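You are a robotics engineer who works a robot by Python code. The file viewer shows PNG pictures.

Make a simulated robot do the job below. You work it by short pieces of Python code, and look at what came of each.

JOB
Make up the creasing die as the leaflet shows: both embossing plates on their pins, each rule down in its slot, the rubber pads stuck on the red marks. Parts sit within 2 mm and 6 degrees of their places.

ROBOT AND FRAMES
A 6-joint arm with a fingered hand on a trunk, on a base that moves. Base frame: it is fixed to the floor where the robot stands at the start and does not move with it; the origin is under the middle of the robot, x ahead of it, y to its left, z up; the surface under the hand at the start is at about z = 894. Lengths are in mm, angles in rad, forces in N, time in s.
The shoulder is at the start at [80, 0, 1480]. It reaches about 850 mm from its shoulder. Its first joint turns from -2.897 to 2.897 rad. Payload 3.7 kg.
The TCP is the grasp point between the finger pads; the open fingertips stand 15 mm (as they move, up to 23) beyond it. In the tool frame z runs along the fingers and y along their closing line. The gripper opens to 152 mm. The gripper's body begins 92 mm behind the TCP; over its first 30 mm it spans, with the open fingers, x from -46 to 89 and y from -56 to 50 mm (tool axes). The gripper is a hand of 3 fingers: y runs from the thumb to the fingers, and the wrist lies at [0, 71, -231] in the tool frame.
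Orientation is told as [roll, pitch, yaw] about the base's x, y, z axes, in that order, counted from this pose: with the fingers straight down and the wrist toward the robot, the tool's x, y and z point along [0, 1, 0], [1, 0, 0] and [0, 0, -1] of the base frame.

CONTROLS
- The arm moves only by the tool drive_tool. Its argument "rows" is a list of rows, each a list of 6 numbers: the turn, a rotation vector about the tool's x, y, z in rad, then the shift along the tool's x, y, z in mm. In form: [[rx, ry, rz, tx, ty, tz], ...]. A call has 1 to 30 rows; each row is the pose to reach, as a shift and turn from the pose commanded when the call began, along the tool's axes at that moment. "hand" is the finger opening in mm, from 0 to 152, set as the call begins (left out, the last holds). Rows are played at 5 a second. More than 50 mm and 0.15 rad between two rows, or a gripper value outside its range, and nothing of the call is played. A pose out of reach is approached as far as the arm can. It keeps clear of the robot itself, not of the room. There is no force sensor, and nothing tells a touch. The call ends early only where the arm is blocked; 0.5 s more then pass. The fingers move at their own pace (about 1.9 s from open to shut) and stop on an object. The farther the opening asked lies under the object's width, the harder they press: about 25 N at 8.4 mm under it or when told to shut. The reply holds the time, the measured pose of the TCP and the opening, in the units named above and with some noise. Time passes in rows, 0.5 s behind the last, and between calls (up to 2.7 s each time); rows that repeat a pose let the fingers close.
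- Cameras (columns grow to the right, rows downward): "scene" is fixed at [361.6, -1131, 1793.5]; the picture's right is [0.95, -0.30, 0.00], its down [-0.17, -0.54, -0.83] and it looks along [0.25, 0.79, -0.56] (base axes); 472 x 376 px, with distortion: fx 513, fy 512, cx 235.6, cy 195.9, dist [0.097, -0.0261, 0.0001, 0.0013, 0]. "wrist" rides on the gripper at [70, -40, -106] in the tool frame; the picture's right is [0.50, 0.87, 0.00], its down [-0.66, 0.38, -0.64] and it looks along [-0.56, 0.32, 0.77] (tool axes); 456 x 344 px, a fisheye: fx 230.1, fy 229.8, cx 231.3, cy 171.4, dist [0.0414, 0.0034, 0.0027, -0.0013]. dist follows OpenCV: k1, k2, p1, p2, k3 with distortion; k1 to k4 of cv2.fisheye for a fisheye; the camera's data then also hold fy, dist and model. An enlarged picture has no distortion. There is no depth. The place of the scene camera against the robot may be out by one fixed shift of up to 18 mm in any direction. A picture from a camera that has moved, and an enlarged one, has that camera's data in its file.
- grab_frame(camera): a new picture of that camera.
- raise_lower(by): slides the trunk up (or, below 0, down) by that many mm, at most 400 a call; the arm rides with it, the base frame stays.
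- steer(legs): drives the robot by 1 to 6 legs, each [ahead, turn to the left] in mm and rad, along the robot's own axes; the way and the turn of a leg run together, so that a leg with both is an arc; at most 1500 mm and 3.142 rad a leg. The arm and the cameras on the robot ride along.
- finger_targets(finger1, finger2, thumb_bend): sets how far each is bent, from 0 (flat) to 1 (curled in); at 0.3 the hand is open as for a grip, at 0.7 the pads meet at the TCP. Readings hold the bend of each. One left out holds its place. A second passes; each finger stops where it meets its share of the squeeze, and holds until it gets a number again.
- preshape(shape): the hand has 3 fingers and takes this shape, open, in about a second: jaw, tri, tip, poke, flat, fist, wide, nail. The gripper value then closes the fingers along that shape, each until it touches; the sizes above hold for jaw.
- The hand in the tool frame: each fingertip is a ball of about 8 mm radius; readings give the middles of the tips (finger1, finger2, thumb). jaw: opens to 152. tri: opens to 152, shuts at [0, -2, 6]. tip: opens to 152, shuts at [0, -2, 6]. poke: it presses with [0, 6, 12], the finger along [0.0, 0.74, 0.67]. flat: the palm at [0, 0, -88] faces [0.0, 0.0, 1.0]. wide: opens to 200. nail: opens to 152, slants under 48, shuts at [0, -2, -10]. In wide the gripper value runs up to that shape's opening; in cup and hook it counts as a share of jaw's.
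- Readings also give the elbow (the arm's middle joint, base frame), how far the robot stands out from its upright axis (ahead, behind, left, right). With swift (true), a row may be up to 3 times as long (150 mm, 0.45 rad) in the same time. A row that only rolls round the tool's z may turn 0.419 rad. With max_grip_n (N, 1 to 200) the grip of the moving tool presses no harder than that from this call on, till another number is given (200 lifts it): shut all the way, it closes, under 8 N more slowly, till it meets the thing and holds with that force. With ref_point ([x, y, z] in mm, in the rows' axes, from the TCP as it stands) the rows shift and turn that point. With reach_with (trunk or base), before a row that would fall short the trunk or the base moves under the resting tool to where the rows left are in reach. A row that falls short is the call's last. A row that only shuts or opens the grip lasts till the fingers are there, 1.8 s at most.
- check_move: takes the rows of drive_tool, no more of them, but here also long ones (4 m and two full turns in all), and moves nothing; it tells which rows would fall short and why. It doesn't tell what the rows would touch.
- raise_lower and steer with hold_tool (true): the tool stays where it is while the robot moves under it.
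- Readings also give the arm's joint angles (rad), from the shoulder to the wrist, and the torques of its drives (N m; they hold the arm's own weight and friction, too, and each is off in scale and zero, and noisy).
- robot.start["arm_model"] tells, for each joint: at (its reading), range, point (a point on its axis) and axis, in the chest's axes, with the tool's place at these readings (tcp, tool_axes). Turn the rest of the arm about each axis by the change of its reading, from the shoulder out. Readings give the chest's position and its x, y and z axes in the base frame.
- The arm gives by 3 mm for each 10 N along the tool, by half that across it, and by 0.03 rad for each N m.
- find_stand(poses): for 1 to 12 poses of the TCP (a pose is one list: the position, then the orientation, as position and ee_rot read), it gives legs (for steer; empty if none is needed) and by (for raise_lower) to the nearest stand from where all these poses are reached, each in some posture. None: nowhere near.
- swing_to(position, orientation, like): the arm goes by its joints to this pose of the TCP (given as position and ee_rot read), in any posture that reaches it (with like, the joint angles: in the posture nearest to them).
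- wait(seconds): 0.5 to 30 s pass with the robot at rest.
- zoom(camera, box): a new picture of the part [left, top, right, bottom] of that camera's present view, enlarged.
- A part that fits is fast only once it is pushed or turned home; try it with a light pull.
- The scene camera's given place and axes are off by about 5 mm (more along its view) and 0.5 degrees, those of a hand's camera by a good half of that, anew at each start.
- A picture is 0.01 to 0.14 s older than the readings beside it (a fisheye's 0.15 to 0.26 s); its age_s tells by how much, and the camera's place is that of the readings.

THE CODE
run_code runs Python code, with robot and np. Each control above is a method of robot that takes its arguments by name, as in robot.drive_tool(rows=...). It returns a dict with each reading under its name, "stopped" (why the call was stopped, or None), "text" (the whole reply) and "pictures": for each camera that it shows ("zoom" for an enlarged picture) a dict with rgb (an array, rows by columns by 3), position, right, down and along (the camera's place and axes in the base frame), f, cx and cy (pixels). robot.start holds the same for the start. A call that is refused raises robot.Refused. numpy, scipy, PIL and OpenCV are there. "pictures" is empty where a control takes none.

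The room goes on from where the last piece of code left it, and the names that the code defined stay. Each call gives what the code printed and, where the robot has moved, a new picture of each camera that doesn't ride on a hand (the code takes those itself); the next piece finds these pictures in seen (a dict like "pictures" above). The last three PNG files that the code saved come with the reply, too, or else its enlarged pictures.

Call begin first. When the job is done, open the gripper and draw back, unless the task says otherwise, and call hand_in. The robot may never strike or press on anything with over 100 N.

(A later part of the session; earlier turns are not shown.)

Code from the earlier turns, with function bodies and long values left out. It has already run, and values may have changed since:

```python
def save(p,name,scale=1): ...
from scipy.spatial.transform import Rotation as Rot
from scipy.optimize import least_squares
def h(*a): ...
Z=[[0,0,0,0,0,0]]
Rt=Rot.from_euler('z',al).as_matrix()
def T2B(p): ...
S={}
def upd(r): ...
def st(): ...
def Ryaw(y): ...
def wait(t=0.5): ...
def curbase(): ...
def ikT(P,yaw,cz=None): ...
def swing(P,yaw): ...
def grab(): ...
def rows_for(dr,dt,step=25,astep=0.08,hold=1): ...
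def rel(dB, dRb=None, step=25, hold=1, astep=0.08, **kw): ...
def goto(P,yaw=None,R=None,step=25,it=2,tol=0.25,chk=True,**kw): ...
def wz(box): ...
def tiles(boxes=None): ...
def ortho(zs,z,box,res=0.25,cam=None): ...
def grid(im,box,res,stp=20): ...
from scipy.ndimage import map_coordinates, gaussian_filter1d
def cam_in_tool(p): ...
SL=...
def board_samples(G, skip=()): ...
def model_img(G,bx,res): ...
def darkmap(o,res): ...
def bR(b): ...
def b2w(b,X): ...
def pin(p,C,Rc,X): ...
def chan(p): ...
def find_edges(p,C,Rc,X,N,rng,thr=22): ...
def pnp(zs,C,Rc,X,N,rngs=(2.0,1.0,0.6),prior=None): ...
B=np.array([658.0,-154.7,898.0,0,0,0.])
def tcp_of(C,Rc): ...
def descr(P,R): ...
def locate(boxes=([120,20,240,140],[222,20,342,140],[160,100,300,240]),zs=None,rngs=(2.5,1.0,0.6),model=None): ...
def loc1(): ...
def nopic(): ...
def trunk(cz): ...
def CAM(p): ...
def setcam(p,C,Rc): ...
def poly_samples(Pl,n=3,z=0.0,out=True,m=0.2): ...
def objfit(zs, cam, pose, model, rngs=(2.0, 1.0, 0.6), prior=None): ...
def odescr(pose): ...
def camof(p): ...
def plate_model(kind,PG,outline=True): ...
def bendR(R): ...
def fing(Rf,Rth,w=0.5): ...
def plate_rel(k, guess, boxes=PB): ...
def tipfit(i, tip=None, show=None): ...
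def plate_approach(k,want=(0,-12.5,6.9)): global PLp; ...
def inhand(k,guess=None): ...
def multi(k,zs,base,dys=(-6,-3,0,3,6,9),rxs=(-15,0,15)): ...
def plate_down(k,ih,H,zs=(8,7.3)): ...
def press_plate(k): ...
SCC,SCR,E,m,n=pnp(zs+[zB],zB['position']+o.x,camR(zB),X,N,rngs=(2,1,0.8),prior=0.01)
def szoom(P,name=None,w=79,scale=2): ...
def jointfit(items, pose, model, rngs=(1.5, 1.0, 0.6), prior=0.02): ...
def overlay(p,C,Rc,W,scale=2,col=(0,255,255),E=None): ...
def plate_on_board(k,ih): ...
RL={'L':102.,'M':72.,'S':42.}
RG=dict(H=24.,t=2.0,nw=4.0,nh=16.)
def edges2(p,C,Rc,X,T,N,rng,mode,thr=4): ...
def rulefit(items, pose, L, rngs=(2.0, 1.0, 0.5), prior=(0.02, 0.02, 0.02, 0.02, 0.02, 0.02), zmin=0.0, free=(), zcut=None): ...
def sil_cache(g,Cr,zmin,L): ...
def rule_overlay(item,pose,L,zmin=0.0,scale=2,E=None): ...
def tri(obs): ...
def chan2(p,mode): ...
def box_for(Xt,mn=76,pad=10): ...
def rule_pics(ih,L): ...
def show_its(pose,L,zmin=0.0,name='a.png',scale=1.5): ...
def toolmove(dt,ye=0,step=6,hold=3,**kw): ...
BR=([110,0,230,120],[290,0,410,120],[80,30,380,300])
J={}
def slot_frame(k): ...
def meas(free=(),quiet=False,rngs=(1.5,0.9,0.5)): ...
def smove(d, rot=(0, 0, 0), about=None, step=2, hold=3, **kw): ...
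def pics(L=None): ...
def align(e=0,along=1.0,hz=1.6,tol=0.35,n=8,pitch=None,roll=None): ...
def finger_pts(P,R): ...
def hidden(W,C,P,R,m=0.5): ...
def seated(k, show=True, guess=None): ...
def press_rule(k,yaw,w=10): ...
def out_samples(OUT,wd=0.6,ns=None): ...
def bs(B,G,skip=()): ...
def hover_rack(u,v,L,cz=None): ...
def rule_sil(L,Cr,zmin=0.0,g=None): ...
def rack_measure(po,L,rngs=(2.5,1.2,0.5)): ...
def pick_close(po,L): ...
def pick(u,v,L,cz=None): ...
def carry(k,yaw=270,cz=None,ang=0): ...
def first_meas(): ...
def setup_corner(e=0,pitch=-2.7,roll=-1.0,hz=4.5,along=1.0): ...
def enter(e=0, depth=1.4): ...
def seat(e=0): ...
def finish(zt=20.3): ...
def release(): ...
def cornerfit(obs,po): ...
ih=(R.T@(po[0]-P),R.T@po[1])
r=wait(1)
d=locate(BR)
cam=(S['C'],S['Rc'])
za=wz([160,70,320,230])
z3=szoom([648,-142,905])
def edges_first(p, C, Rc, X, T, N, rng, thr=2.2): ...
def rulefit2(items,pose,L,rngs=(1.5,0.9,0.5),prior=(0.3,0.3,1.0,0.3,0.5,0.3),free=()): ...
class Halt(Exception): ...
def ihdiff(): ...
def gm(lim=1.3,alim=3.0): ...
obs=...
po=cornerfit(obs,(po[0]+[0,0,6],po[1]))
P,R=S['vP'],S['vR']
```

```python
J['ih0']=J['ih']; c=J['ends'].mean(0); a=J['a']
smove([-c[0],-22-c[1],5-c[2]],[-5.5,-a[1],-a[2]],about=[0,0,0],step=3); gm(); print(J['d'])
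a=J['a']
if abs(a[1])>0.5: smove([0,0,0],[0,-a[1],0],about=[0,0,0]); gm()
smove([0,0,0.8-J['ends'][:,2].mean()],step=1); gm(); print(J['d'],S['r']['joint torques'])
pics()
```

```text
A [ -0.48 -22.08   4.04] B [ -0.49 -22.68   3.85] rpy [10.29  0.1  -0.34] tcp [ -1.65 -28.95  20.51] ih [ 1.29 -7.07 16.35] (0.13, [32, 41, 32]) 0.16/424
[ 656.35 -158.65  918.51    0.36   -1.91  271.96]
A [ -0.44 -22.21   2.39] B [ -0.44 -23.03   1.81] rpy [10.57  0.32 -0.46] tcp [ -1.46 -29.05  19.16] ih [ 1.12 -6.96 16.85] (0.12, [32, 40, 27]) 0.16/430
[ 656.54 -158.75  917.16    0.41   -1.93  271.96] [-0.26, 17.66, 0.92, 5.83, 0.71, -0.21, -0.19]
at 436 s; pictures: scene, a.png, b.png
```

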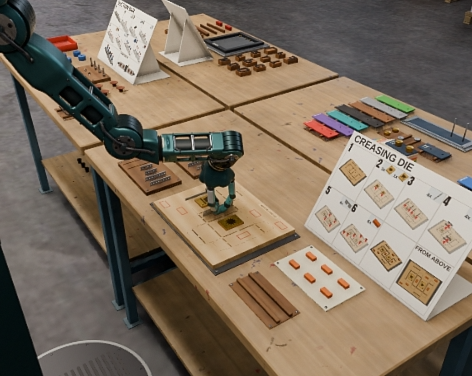

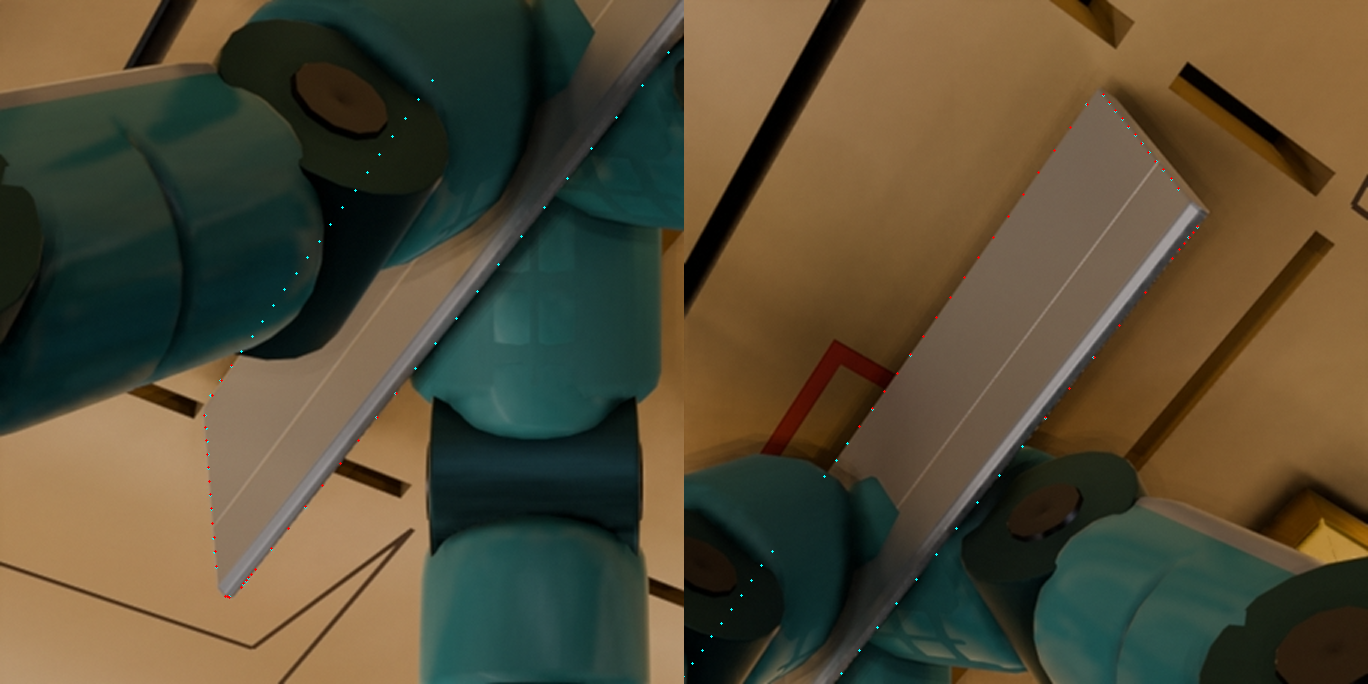

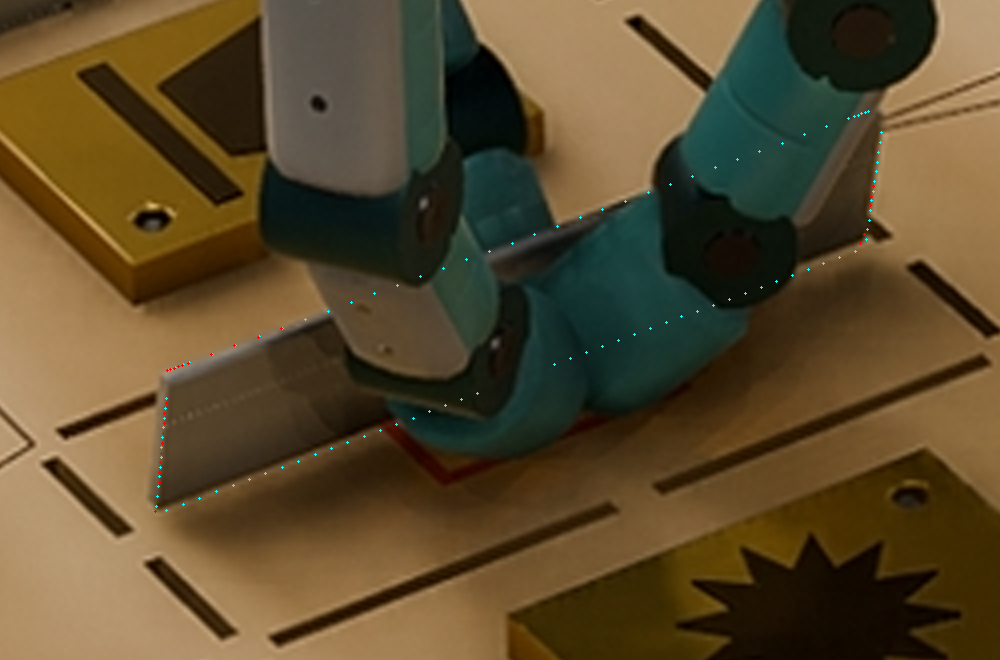

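```python
smove([0,0,-2.0],step=1); meas(); print(J['d'],S['r']['joint torques'])
if J['tcp'][2]>17.6: smove([0,0,-1.0],step=1); meas()
r=upd(robot.drive_tool(rows=Z*5,hand=9)); print(r['fingertips'])
meas(rngs=(2.5,1.5,0.9,0.5)); meas(); pics()
```

```text
A [ -0.15 -22.39   0.39] B [ -0.16 -23.1    0.15] rpy [10.36  0.13 -0.4 ] tcp [ -1.28 -29.17  17.07] ih [ 1.22 -6.94 16.59] (0.12, [32, 41, 25]) 0.17/428
[ 656.72 -158.87  915.07    0.43   -1.92  271.96] [-0.6, 15.9, 1.69, 6.59, 0.78, -0.24, -0.02]
[[8.9, 4.3, 4.8], [-8.6, 4.3, 4.9], [-0.9, -10.5, 5.3]]
A [ -0.25 -23.48   0.39] B [ -0.25 -23.06   0.23] rpy [7.89 0.09 0.24] tcp [ -1.24 -29.22  16.54] ih [ 1.08 -6.45 16.04] (0.11, [38, 41, 23]) 0.16/414
A [ -0.25 -23.49   0.37] B [ -0.25 -23.05   0.21] rpy [7.82 0.1  0.25] tcp [ -1.24 -29.22  16.54] ih [ 1.08 -6.45 16.06] (0.11, [37, 40, 23]) 0.16/407
at 440 s; pictures: scene, a.png, b.png
```

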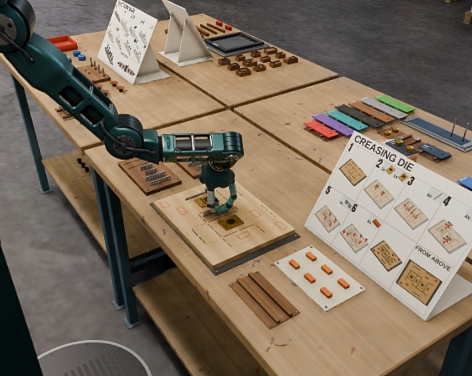

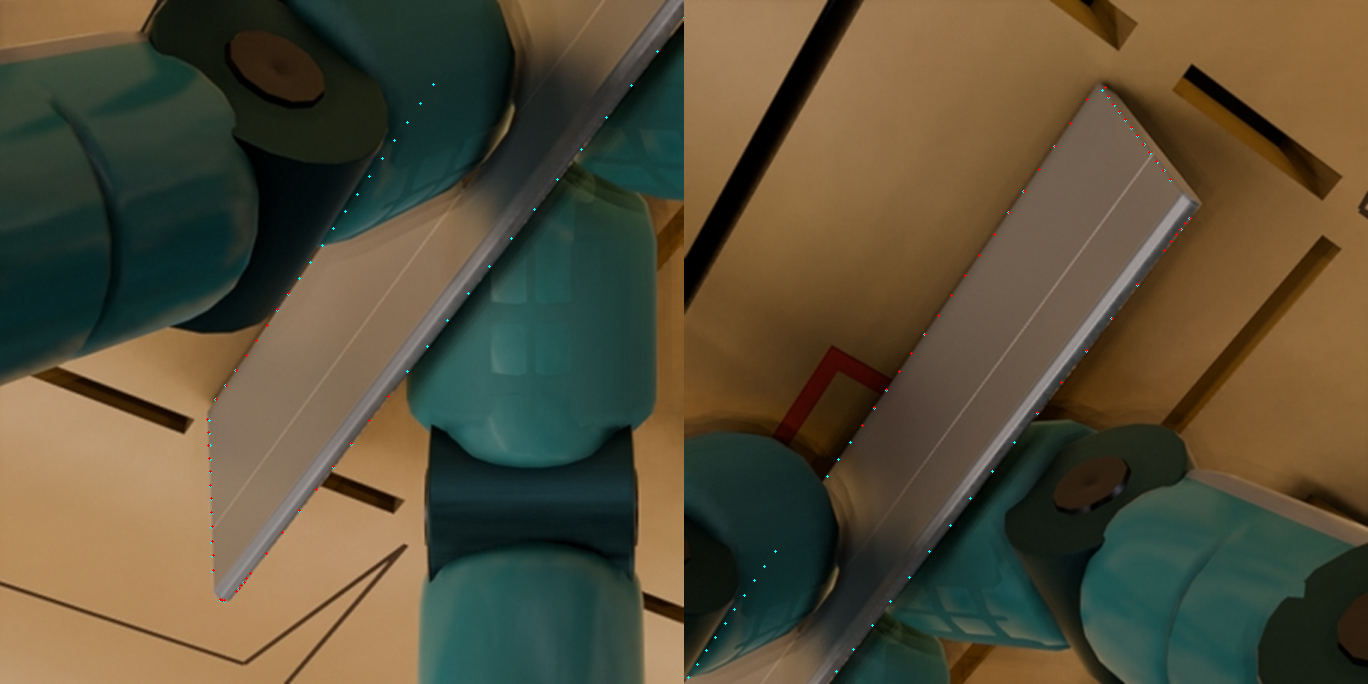

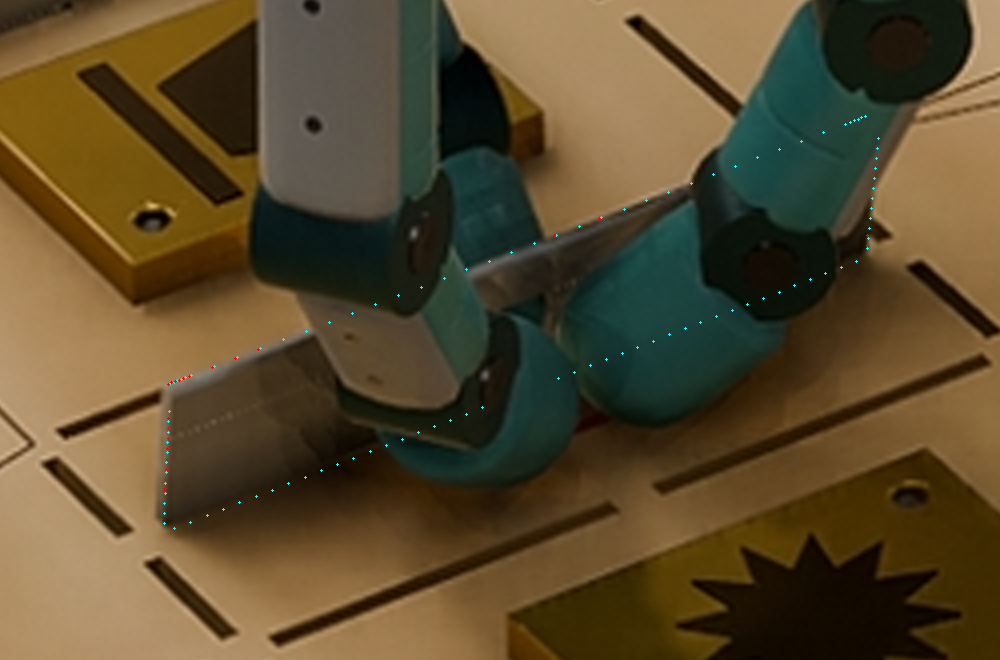

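```python
def meas_fixed():
    po=J['po']; locate(BR); P,R=S['vP'],S['vR']; J['ih']=(R.T@(po[0]-P),R.T@po[1]); meas(rngs=(2.0,1.5,0.9,0.5))
smove([0.5,1.0,1.5],[0,0,-0.8],step=0.7); print(S['r']['fingertips']); meas_fixed()
smove([0.5,0.3,2.5],[1.0,0,-0.8],step=0.7); print(S['r']['fingertips']); meas_fixed()
pics()
```

```text
[[8.9, 4.3, 4.8], [-8.9, 4.1, 5.0], [-0.9, -10.5, 5.3]]
A [ -0.56 -23.06   0.98] B [ -0.56 -22.15   0.29] rpy [0.97 0.39 0.51] tcp [ -1.52 -27.26  17.46] ih [ 0.95 -5.18 16.66] (0.17, [40, 41, 27]) 0.16/407
[[8.9, 4.3, 4.8], [-8.9, 4.1, 5.0], [-0.1, -9.9, 4.6]]
A [  0.1  -22.42   3.47] B [  0.1  -22.89   3.41] rpy [ 1.49  0.03 -0.27] tcp [ -1.   -27.42  20.25] ih [ 0.95 -5.19 16.69] (0.12, [40, 42, 27]) 0.16/425
at 443 s; pictures: scene, a.png, b.png
```

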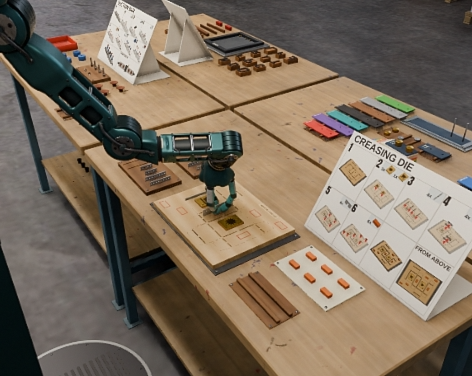

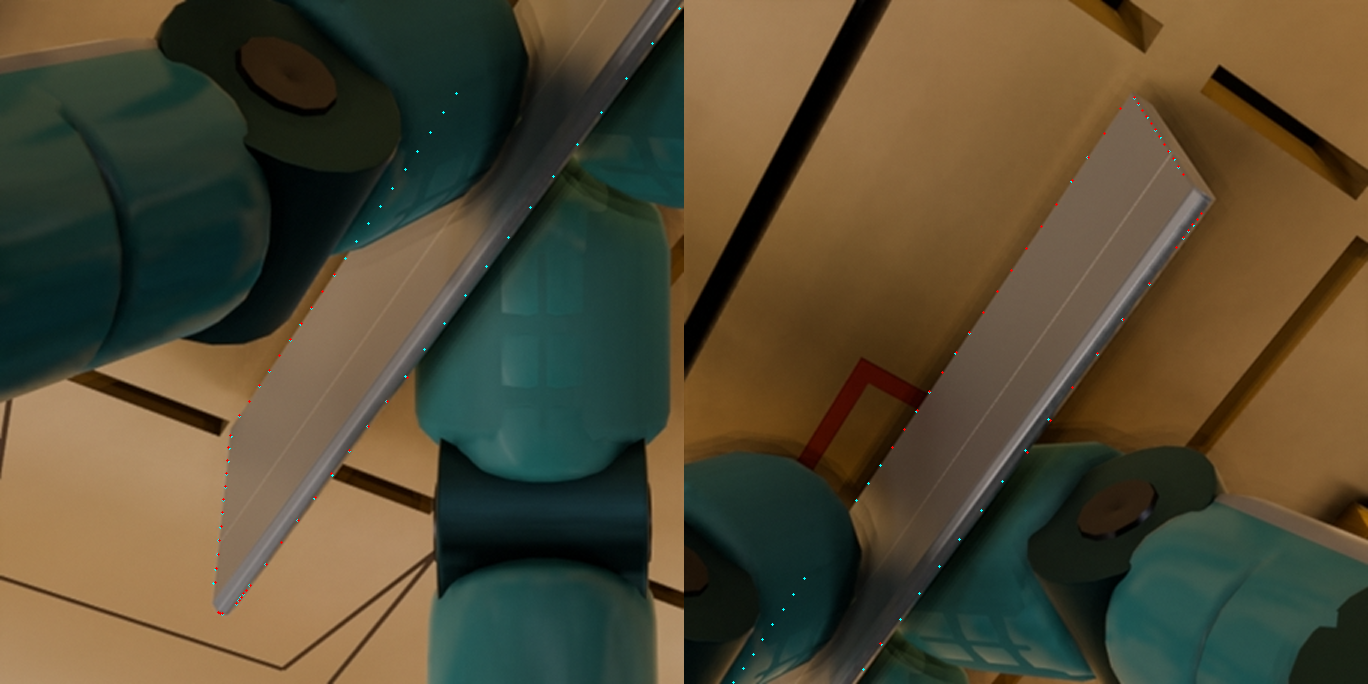

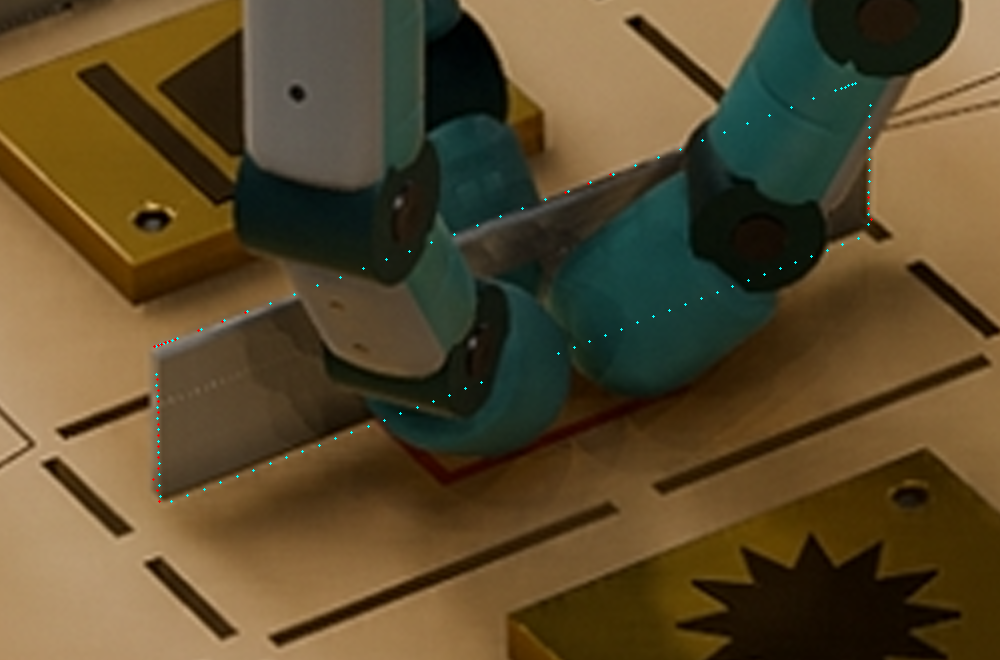

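```python
smove([0,0,-3.0],step=1); meas()
if J['ends'][:,2].mean()>0.9: smove([0,0,-0.8],step=1); meas()
r=upd(robot.drive_tool(rows=Z*5,hand=13)); print(r['fingertips'],r['grip_width']); meas_fixed()
smove([0,0,2.5],step=0.7); print(S['r']['fingertips']); meas_fixed()
pics()
```

```text
A [  0.14 -23.58   1.17] B [  0.13 -22.78  -0.03] rpy [1.76 0.67 0.44] tcp [ -0.82 -27.56  17.33] ih [ 0.8  -4.81 16.66] (0.24, [40, 41, 27]) 0.15/401
[[13.1, 6.5, 6.6], [-13.2, 7.3, 5.1], [0.0, -13.1, 5.7]] 13.6
A [  0.27 -23.47   0.38] B [  0.24 -22.38  -0.11] rpy [8.98 0.27 0.61] tcp [ -0.92 -27.55  17.39] ih [ 1.02 -5.07 17.14] (0.17, [44, 43, 24]) 0.17/421
[[13.1, 6.5, 6.6], [-13.2, 7.3, 5.1], [0.0, -13.1, 5.7]]
A [  0.34 -23.4    0.34] B [  0.3  -22.23   0.1 ] rpy [6.   0.13 0.65] tcp [ -0.48 -27.14  20.03] ih [ 0.61 -4.84 19.69] (0.11, [42, 43, 25]) 0.16/415
at 447 s; pictures: scene, a.png, b.png
```

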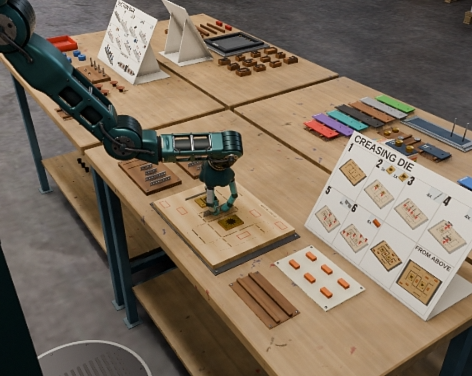

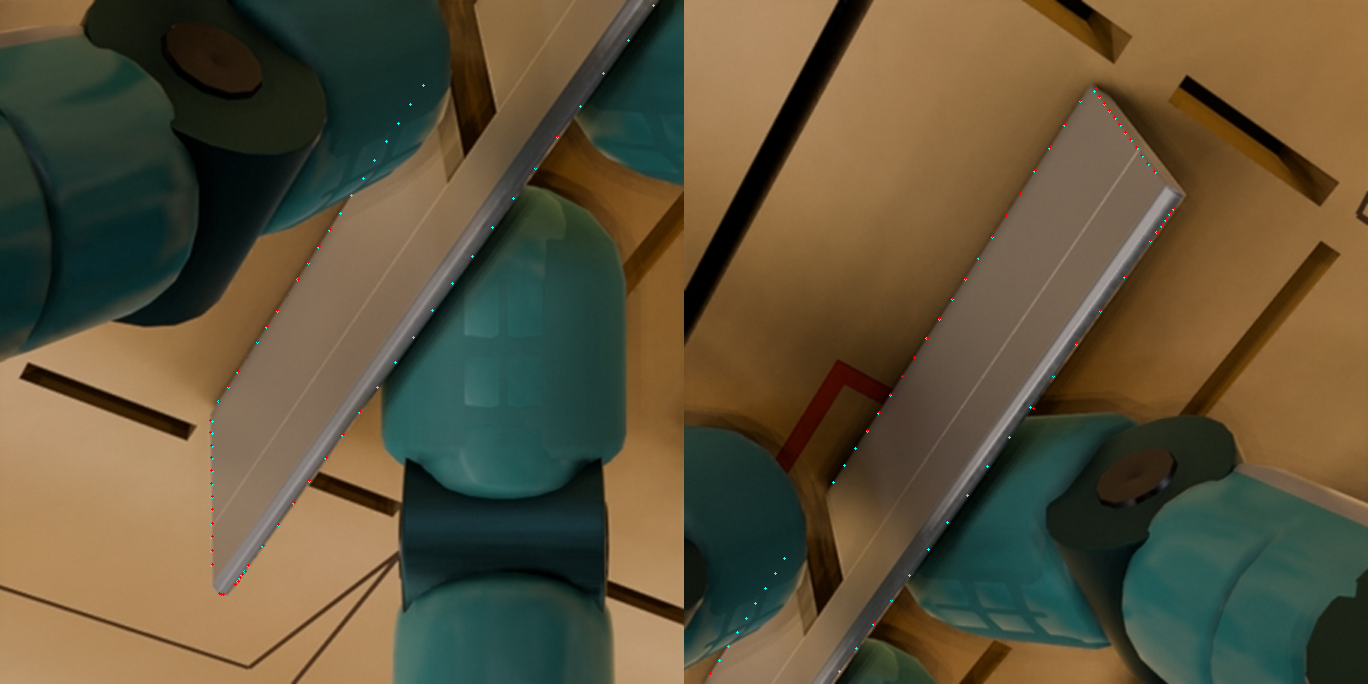

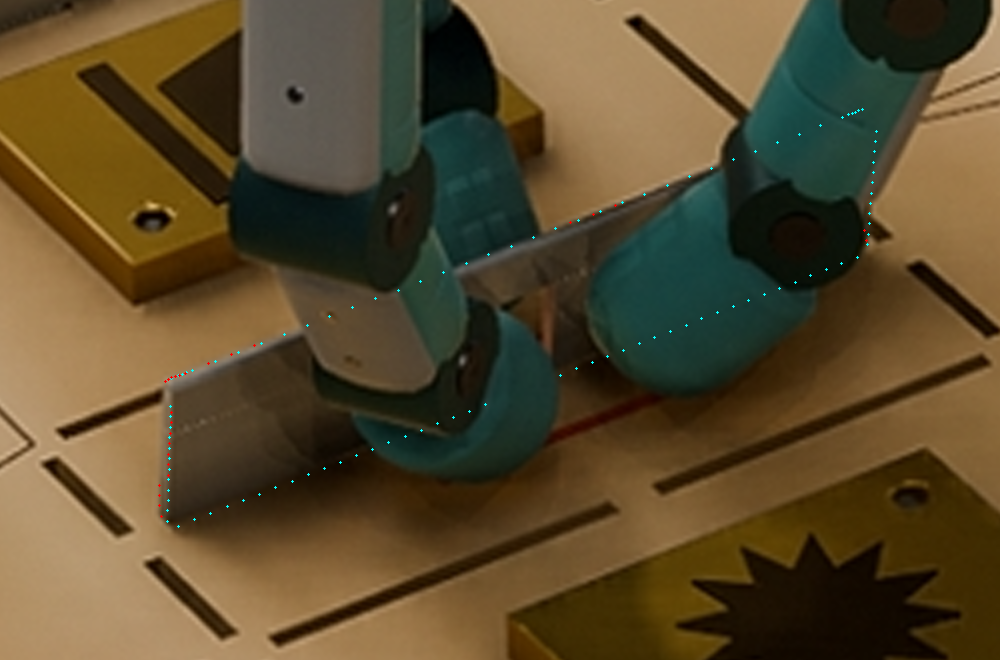

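```python
smove([0.3,0.5,2.8],step=0.7); meas_fixed()
dz=25.6-J['tcp'][2]; dv=(J['ends'][:,1].mean()-3.3)-J['tcp'][1]
smove([0,dv,dz],step=0.7); meas_fixed()
if 24.6<J['tcp'][2]<26.8 and abs(J['a'][0])<8:
    r=upd(robot.drive_tool(rows=Z*7,hand=0,max_grip_n=14)); print(r['fingertips'],r['grip_width']); meas_fixed()
    smove([0,0,10],step=2); meas(rngs=(2.0,1.5,0.9,0.5)); meas()
pics()
```

```text
A [  0.32 -23.36   0.34] B [  0.29 -22.17  -0.07] rpy [2.73 0.22 0.67] tcp [  0.21 -26.57  23.34] ih [-0.14 -4.42 23.09] (0.17, [44, 45, 27]) 0.15/412
A [  0.29 -23.33   0.38] B [  0.25 -22.15  -0.11] rpy [1.73 0.27 0.65] tcp [ -0.54 -26.35  24.66] ih [ 0.56 -4.24 24.43] (0.14, [42, 40, 27]) 0.15/417
[[4.8, 3.6, 4.9], [-6.2, 4.3, 4.5], [-0.2, -10.4, 6.5]] 3.0
A [  0.02 -26.13   0.8 ] B [ -0.13 -21.33   0.19] rpy [-5.48  0.34  2.68] tcp [ -0.54 -26.37  24.49] ih [ 0.23 -3.27 23.92] (0.28, [29, 36, 27]) 0.16/426
A [ -0.34 -25.63  12.07] B [ -0.51 -20.66  12.22] rpy [-4.46 -0.09  2.78] tcp [ -0.85 -26.1   35.73] ih [ 0.34 -3.46 23.52] (0.22, [36, 38, 42]) 0.16/468
A [ -0.3  -25.59  12.03] B [ -0.47 -20.72  12.28] rpy [-4.48 -0.15  2.72] tcp [ -0.85 -26.1   35.73] ih [ 0.38 -3.45 23.51] (0.18, [36, 38, 42]) 0.16/474
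at 454 s; pictures: scene, a.png, b.png
```

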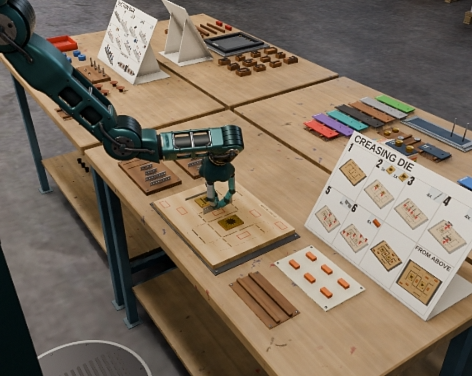

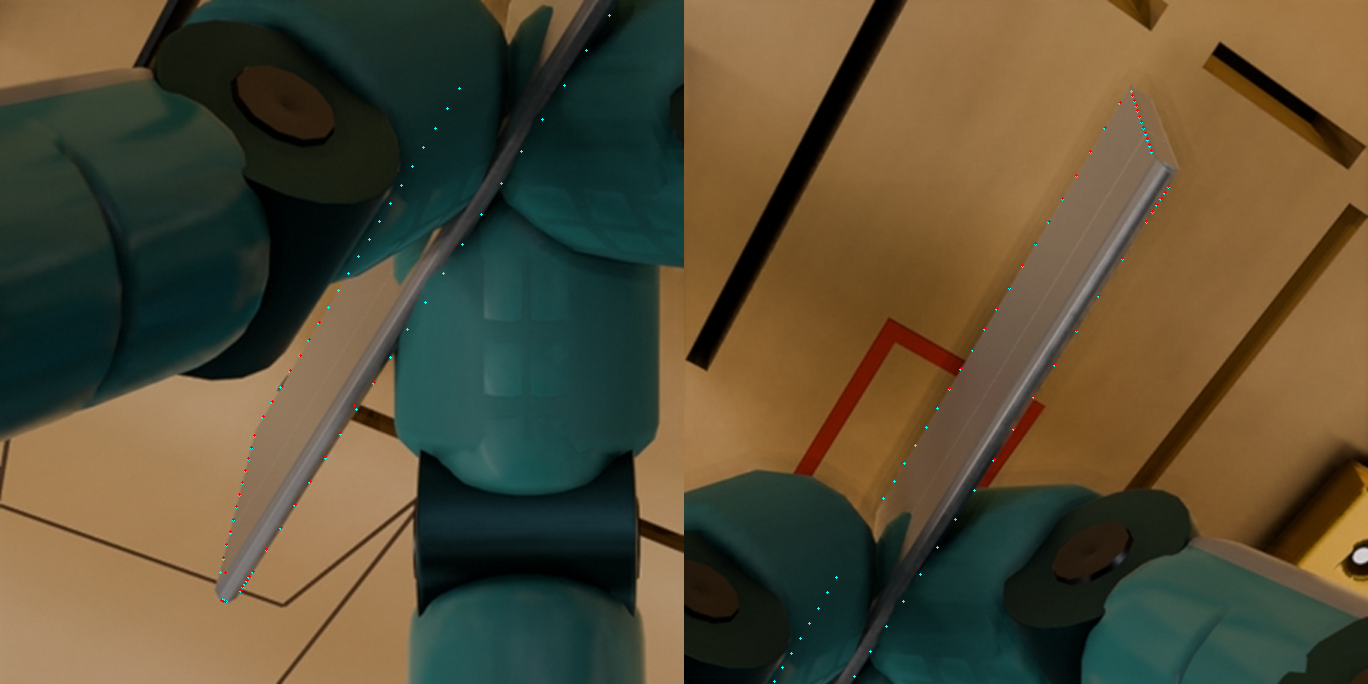

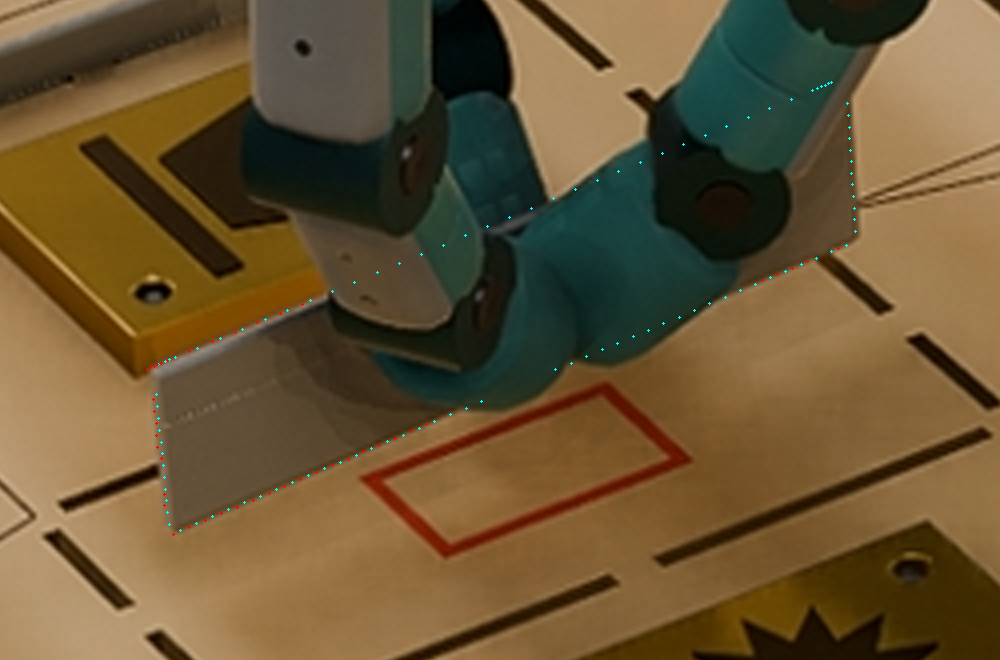

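```python
def setup_corner(e=0,pitch=-2.5,roll=-1.0,hz=4.5,along=1.0):
    J['ih0']=J['ih']; ends,ang=J['ends'],J['a']; sg=1 if e==0 else -1; L=RL[SL[J['slot']][3]]
    smove([sg*along-ends[e,0],-ends[e,1],hz-ends[e,2]],[roll-ang[0],pitch-ang[1],-ang[2]],about=[-sg*L/2,0,0],step=3); gm(1.0,2.0)
def align(e=0,along=1.0,hz=1.6,tol=0.28,n=8):
    sg=1 if e==0 else -1; L=RL[SL[J['slot']][3]]
    for i in range(n):
        ends,ang=J['ends'],J['a']; c=ends[e]; d=np.array([sg*along-c[0],-c[1],hz-c[2]])
        rot=[0,0,0 if abs(ang[2])<0.33*102/L else -ang[2]]
        if abs(d[0])<0.7 and abs(d[1])<tol+0.02*i and abs(d[2])<1.0 and not any(rot): return True
        if np.abs(d).max()>4.5: raise Halt('too far off')
        if abs(d[0])<0.4: d[0]=0
        if abs(d[2])<0.7: d[2]=0
        gain=1.0 if np.abs(d).max()>2 else 0.75
        if abs(d[0])<0.7 and abs(d[2])<1.0 and abs(d[1])<0.6 and not any(rot):
            # finer than the arm's step: roll about the TCP
            da=0.5*np.sign(d[1])
            if abs(ang[0]+da)<2.6: smove([0,0,0],[da,0,0],hold=4); gm(1.0,2.0); continue
        smove(d*gain,rot,about=[-sg*L/2,0,0],hold=4); gm(1.0,2.0)
    return False
setup_corner(); print(align()); pics()
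```

```text
A [2.41 0.01 3.33] B [ 2.24 -0.54  8.02] rpy [-1.69 -2.64 -0.32] tcp [ 0.45 -4.73 28.63] ih [ 0.63 -3.55 23.18] (0.27, [36, 42, 43]) 0.14/486
A [0.68 0.9  2.87] B [0.52 0.44 7.5 ] rpy [-1.71 -2.6  -0.27] tcp [-1.3  -3.72 28.14] ih [ 0.65 -3.48 23.18] (0.27, [37, 41, 37]) 0.15/475
A [ 0.5  -0.04  1.49] B [ 0.34 -0.51  6.26] rpy [-1.75 -2.68 -0.27] tcp [-1.5  -4.7  26.77] ih [ 0.67 -3.51 23.13] (0.29, [36, 41, 27]) 0.15/484
True
at 458 s; pictures: scene, a.png, b.png
```

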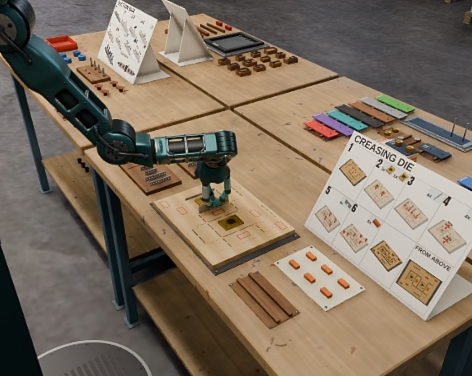

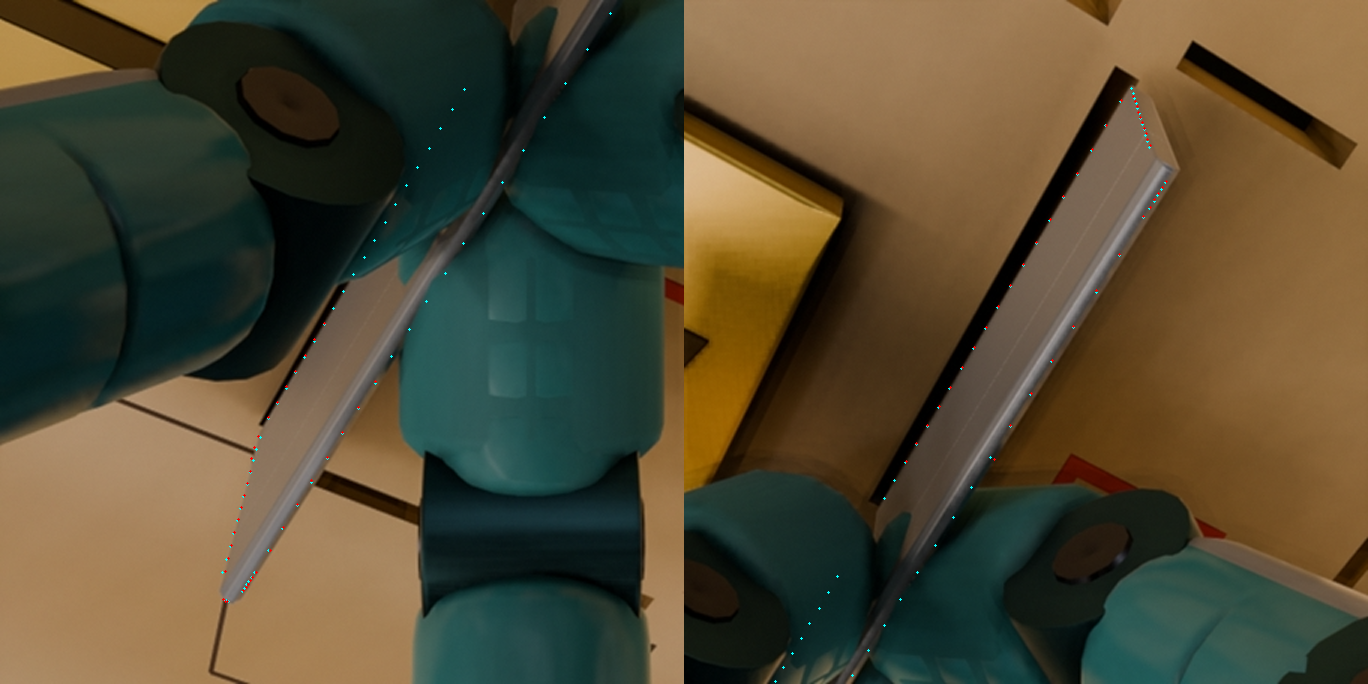

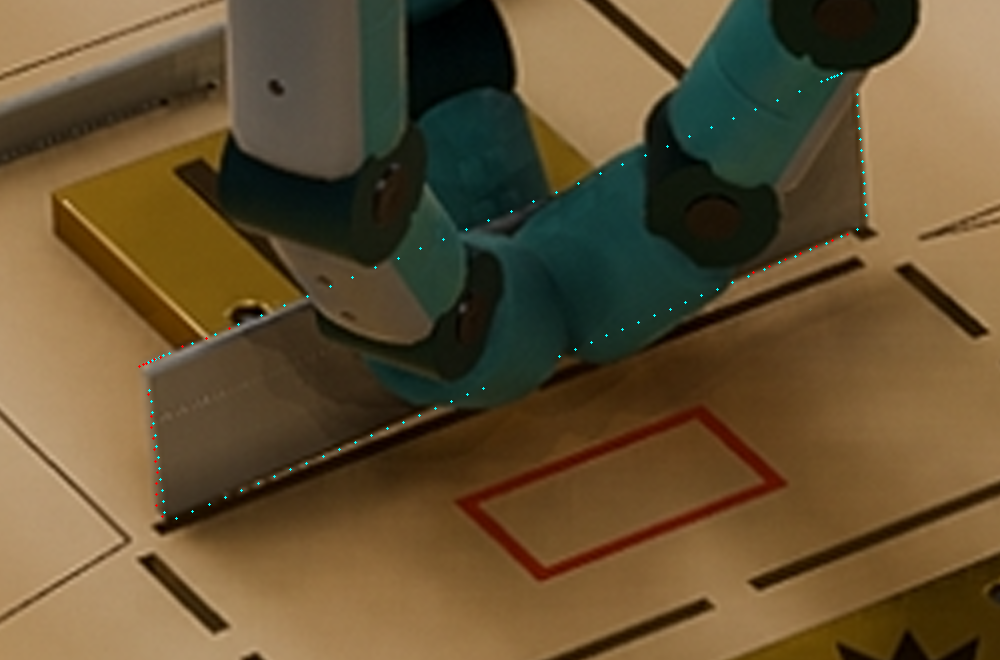

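```python
def corner_down(e=0,depth=1.3):
    cmd=0; z0=J['ends'][e,2]; t0=J['tcp'][2]
    for i in range(5):
        c=J['ends'][e]
        if c[2]<-depth: return True
        slip=(c[2]-z0)-(J['tcp'][2]-t0)
        if c[2]>-0.8 and (slip>1.0 or (c[2]-z0)-cmd>3.0): return False
        lat=-0.6*c[1] if abs(c[1])>0.35 else 0
        dz=-min(1.5,max(0.9,c[2]+depth+0.2)); cmd+=dz
        smove([0,np.clip(lat,-0.6,0.6),dz],step=1); gm(1.5,4.0)
    return J['ends'][e,2]<-depth
def seat(e=0,zmin=19.3):
    sg=1 if e==0 else -1
    for i in range(4):
        x=sg*J['ends'][1-e,0]
        if x<0.15: break
        smove([-sg*min(0.9,x+0.25),np.clip(-0.5*J['ends'][1-e,1],-0.4,0.4),0],hold=4); gm(1.5,4.0)
    for i in range(5):
        c=J['ends'][1-e]
        if c[2]<-1.0: return True
        if J['tcp'][2]<zmin+0.8 or (i>=4 and c[2]>-0.4): break
        x=sg*c[0]; dx=-sg*0.5 if x>0.15 else 0
        rot=[0,-0.4*J['a'][1] if i>0 else 0,0]
        smove([dx,np.clip(-0.5*c[1],-0.4,0.4) if abs(c[1])>0.25 else 0,-1.2],rot,about=[0,0,0],step=1); gm(1.5,4.0)
    return J['ends'][1-e,2]<-1.0
def finish(zt=20.3):
    for i in range(3):
        a=J['a']; dz=max(-1.8,zt-J['tcp'][2])
        if dz>-0.6 and abs(a[1])<1.0: break
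        smove([0,0,min(dz,0) if dz<-0.6 else 0],[np.clip(-a[0],-1,1)*(abs(a[0])>1.3),np.clip(-a[1],-1.2,1.2)*(abs(a[1])>0.5),0],about=[0,0,0],step=1); gm(2.0,5.0)
ok=corner_down(); print(ok)
if ok: ok=seat(); print(ok)
pics()
```

```text
A [ 0.46 -0.04  1.51] B [ 0.3  -0.53  6.26] rpy [-1.74 -2.67 -0.29] tcp [-1.54 -4.7  26.84] ih [ 0.67 -3.5  23.18] (0.27, [36, 41, 27]) 0.15/481
A [ 1.33 -0.53 -0.7 ] B [ 1.16 -1.08  3.98] rpy [-1.77 -2.63 -0.32] tcp [-0.64 -5.25 24.45] ih [ 0.63 -3.53 23.04] (0.27, [32, 42, 23]) 0.15/472
A [ 0.3  -0.13 -1.4 ] B [ 0.17 -0.79  2.3 ] rpy [-1.76 -2.07 -0.38] tcp [-1.45 -4.72 23.99] ih [ 0.41 -3.31 23.75] (0.15, [28, 43, 13]) 0.15/463
True
A [ 0.2  -0.13 -1.62] B [0.1  0.23 1.37] rpy [-2.45 -1.68  0.19] tcp [-1.43 -4.01 23.47] ih [ 0.31 -3.12 23.79] (0.19, [28, 41, 14]) 0.16/462
A [ 0.3  -0.06 -2.9 ] B [ 0.18 -0.08  0.31] rpy [-2.37 -1.8  -0.02] tcp [-1.38 -4.19 22.26] ih [ 0.35 -3.18 23.75] (0.2, [27, 30, 14]) 0.15/456
A [-0.41 -0.6  -3.87] B [-0.52 -0.84 -1.63] rpy [-1.79 -1.26 -0.15] tcp [-1.76 -4.95 21.14] ih [ 0.31 -3.31 24.07] (0.21, [27, 23, 12]) 0.15/445
True
at 465 s; pictures: scene, a.png, b.png
```

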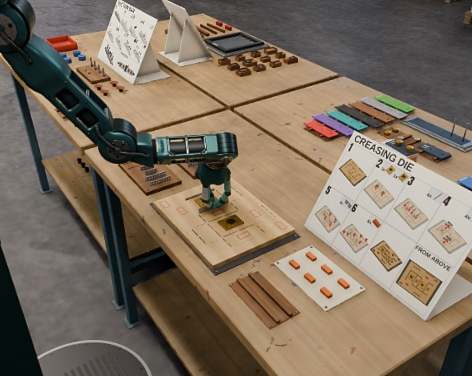

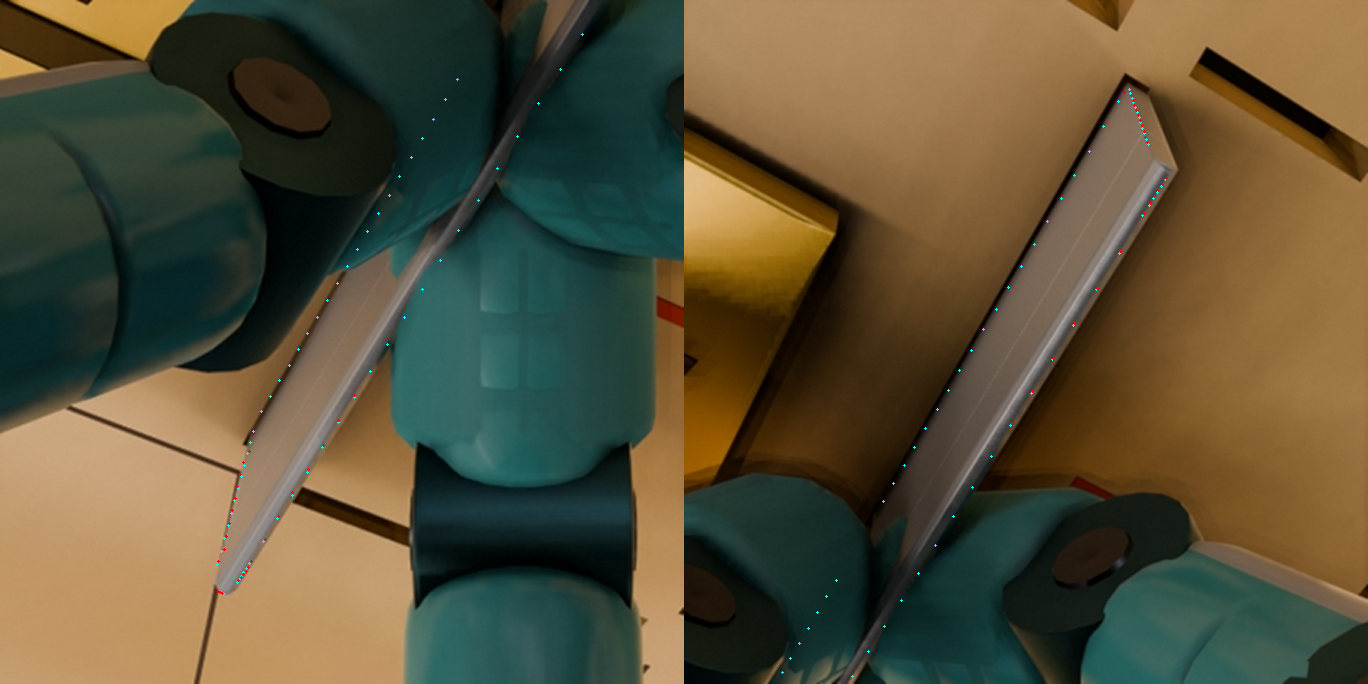

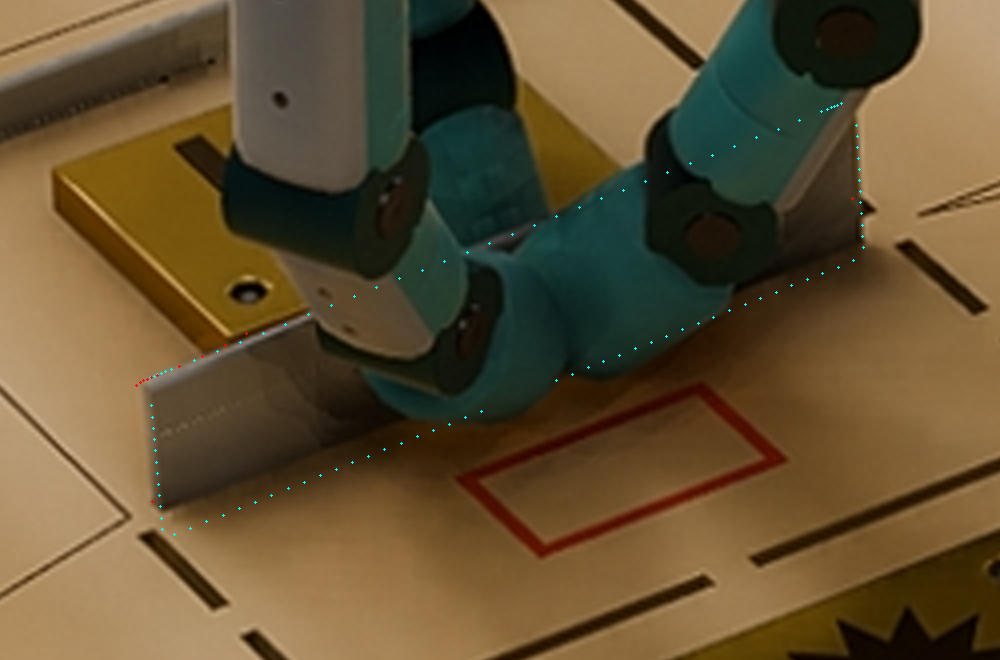

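```python
smove([0.2,0.4,-1.5],[0.5,1.4,0],about=[0,0,0],step=1); gm(2,5)
if J['tcp'][2]>20.2: smove([0,0,-1.0],step=1); gm(2,5)
pics()
if J['ends'][:,2].max()<-2.0:
    t=release()
```

```text
A [-0.76 -0.22 -4.6 ] B [-0.83 -0.46 -4.36] rpy [-2.54 -0.14 -0.14] tcp [-1.66 -4.39 19.38] ih [ 0.35 -2.86 24.04] (0.24, [26, 21, 18]) 0.15/441
top [8.7, 8.5]
at 469 s; pictures: scene, a.png, b.png
```

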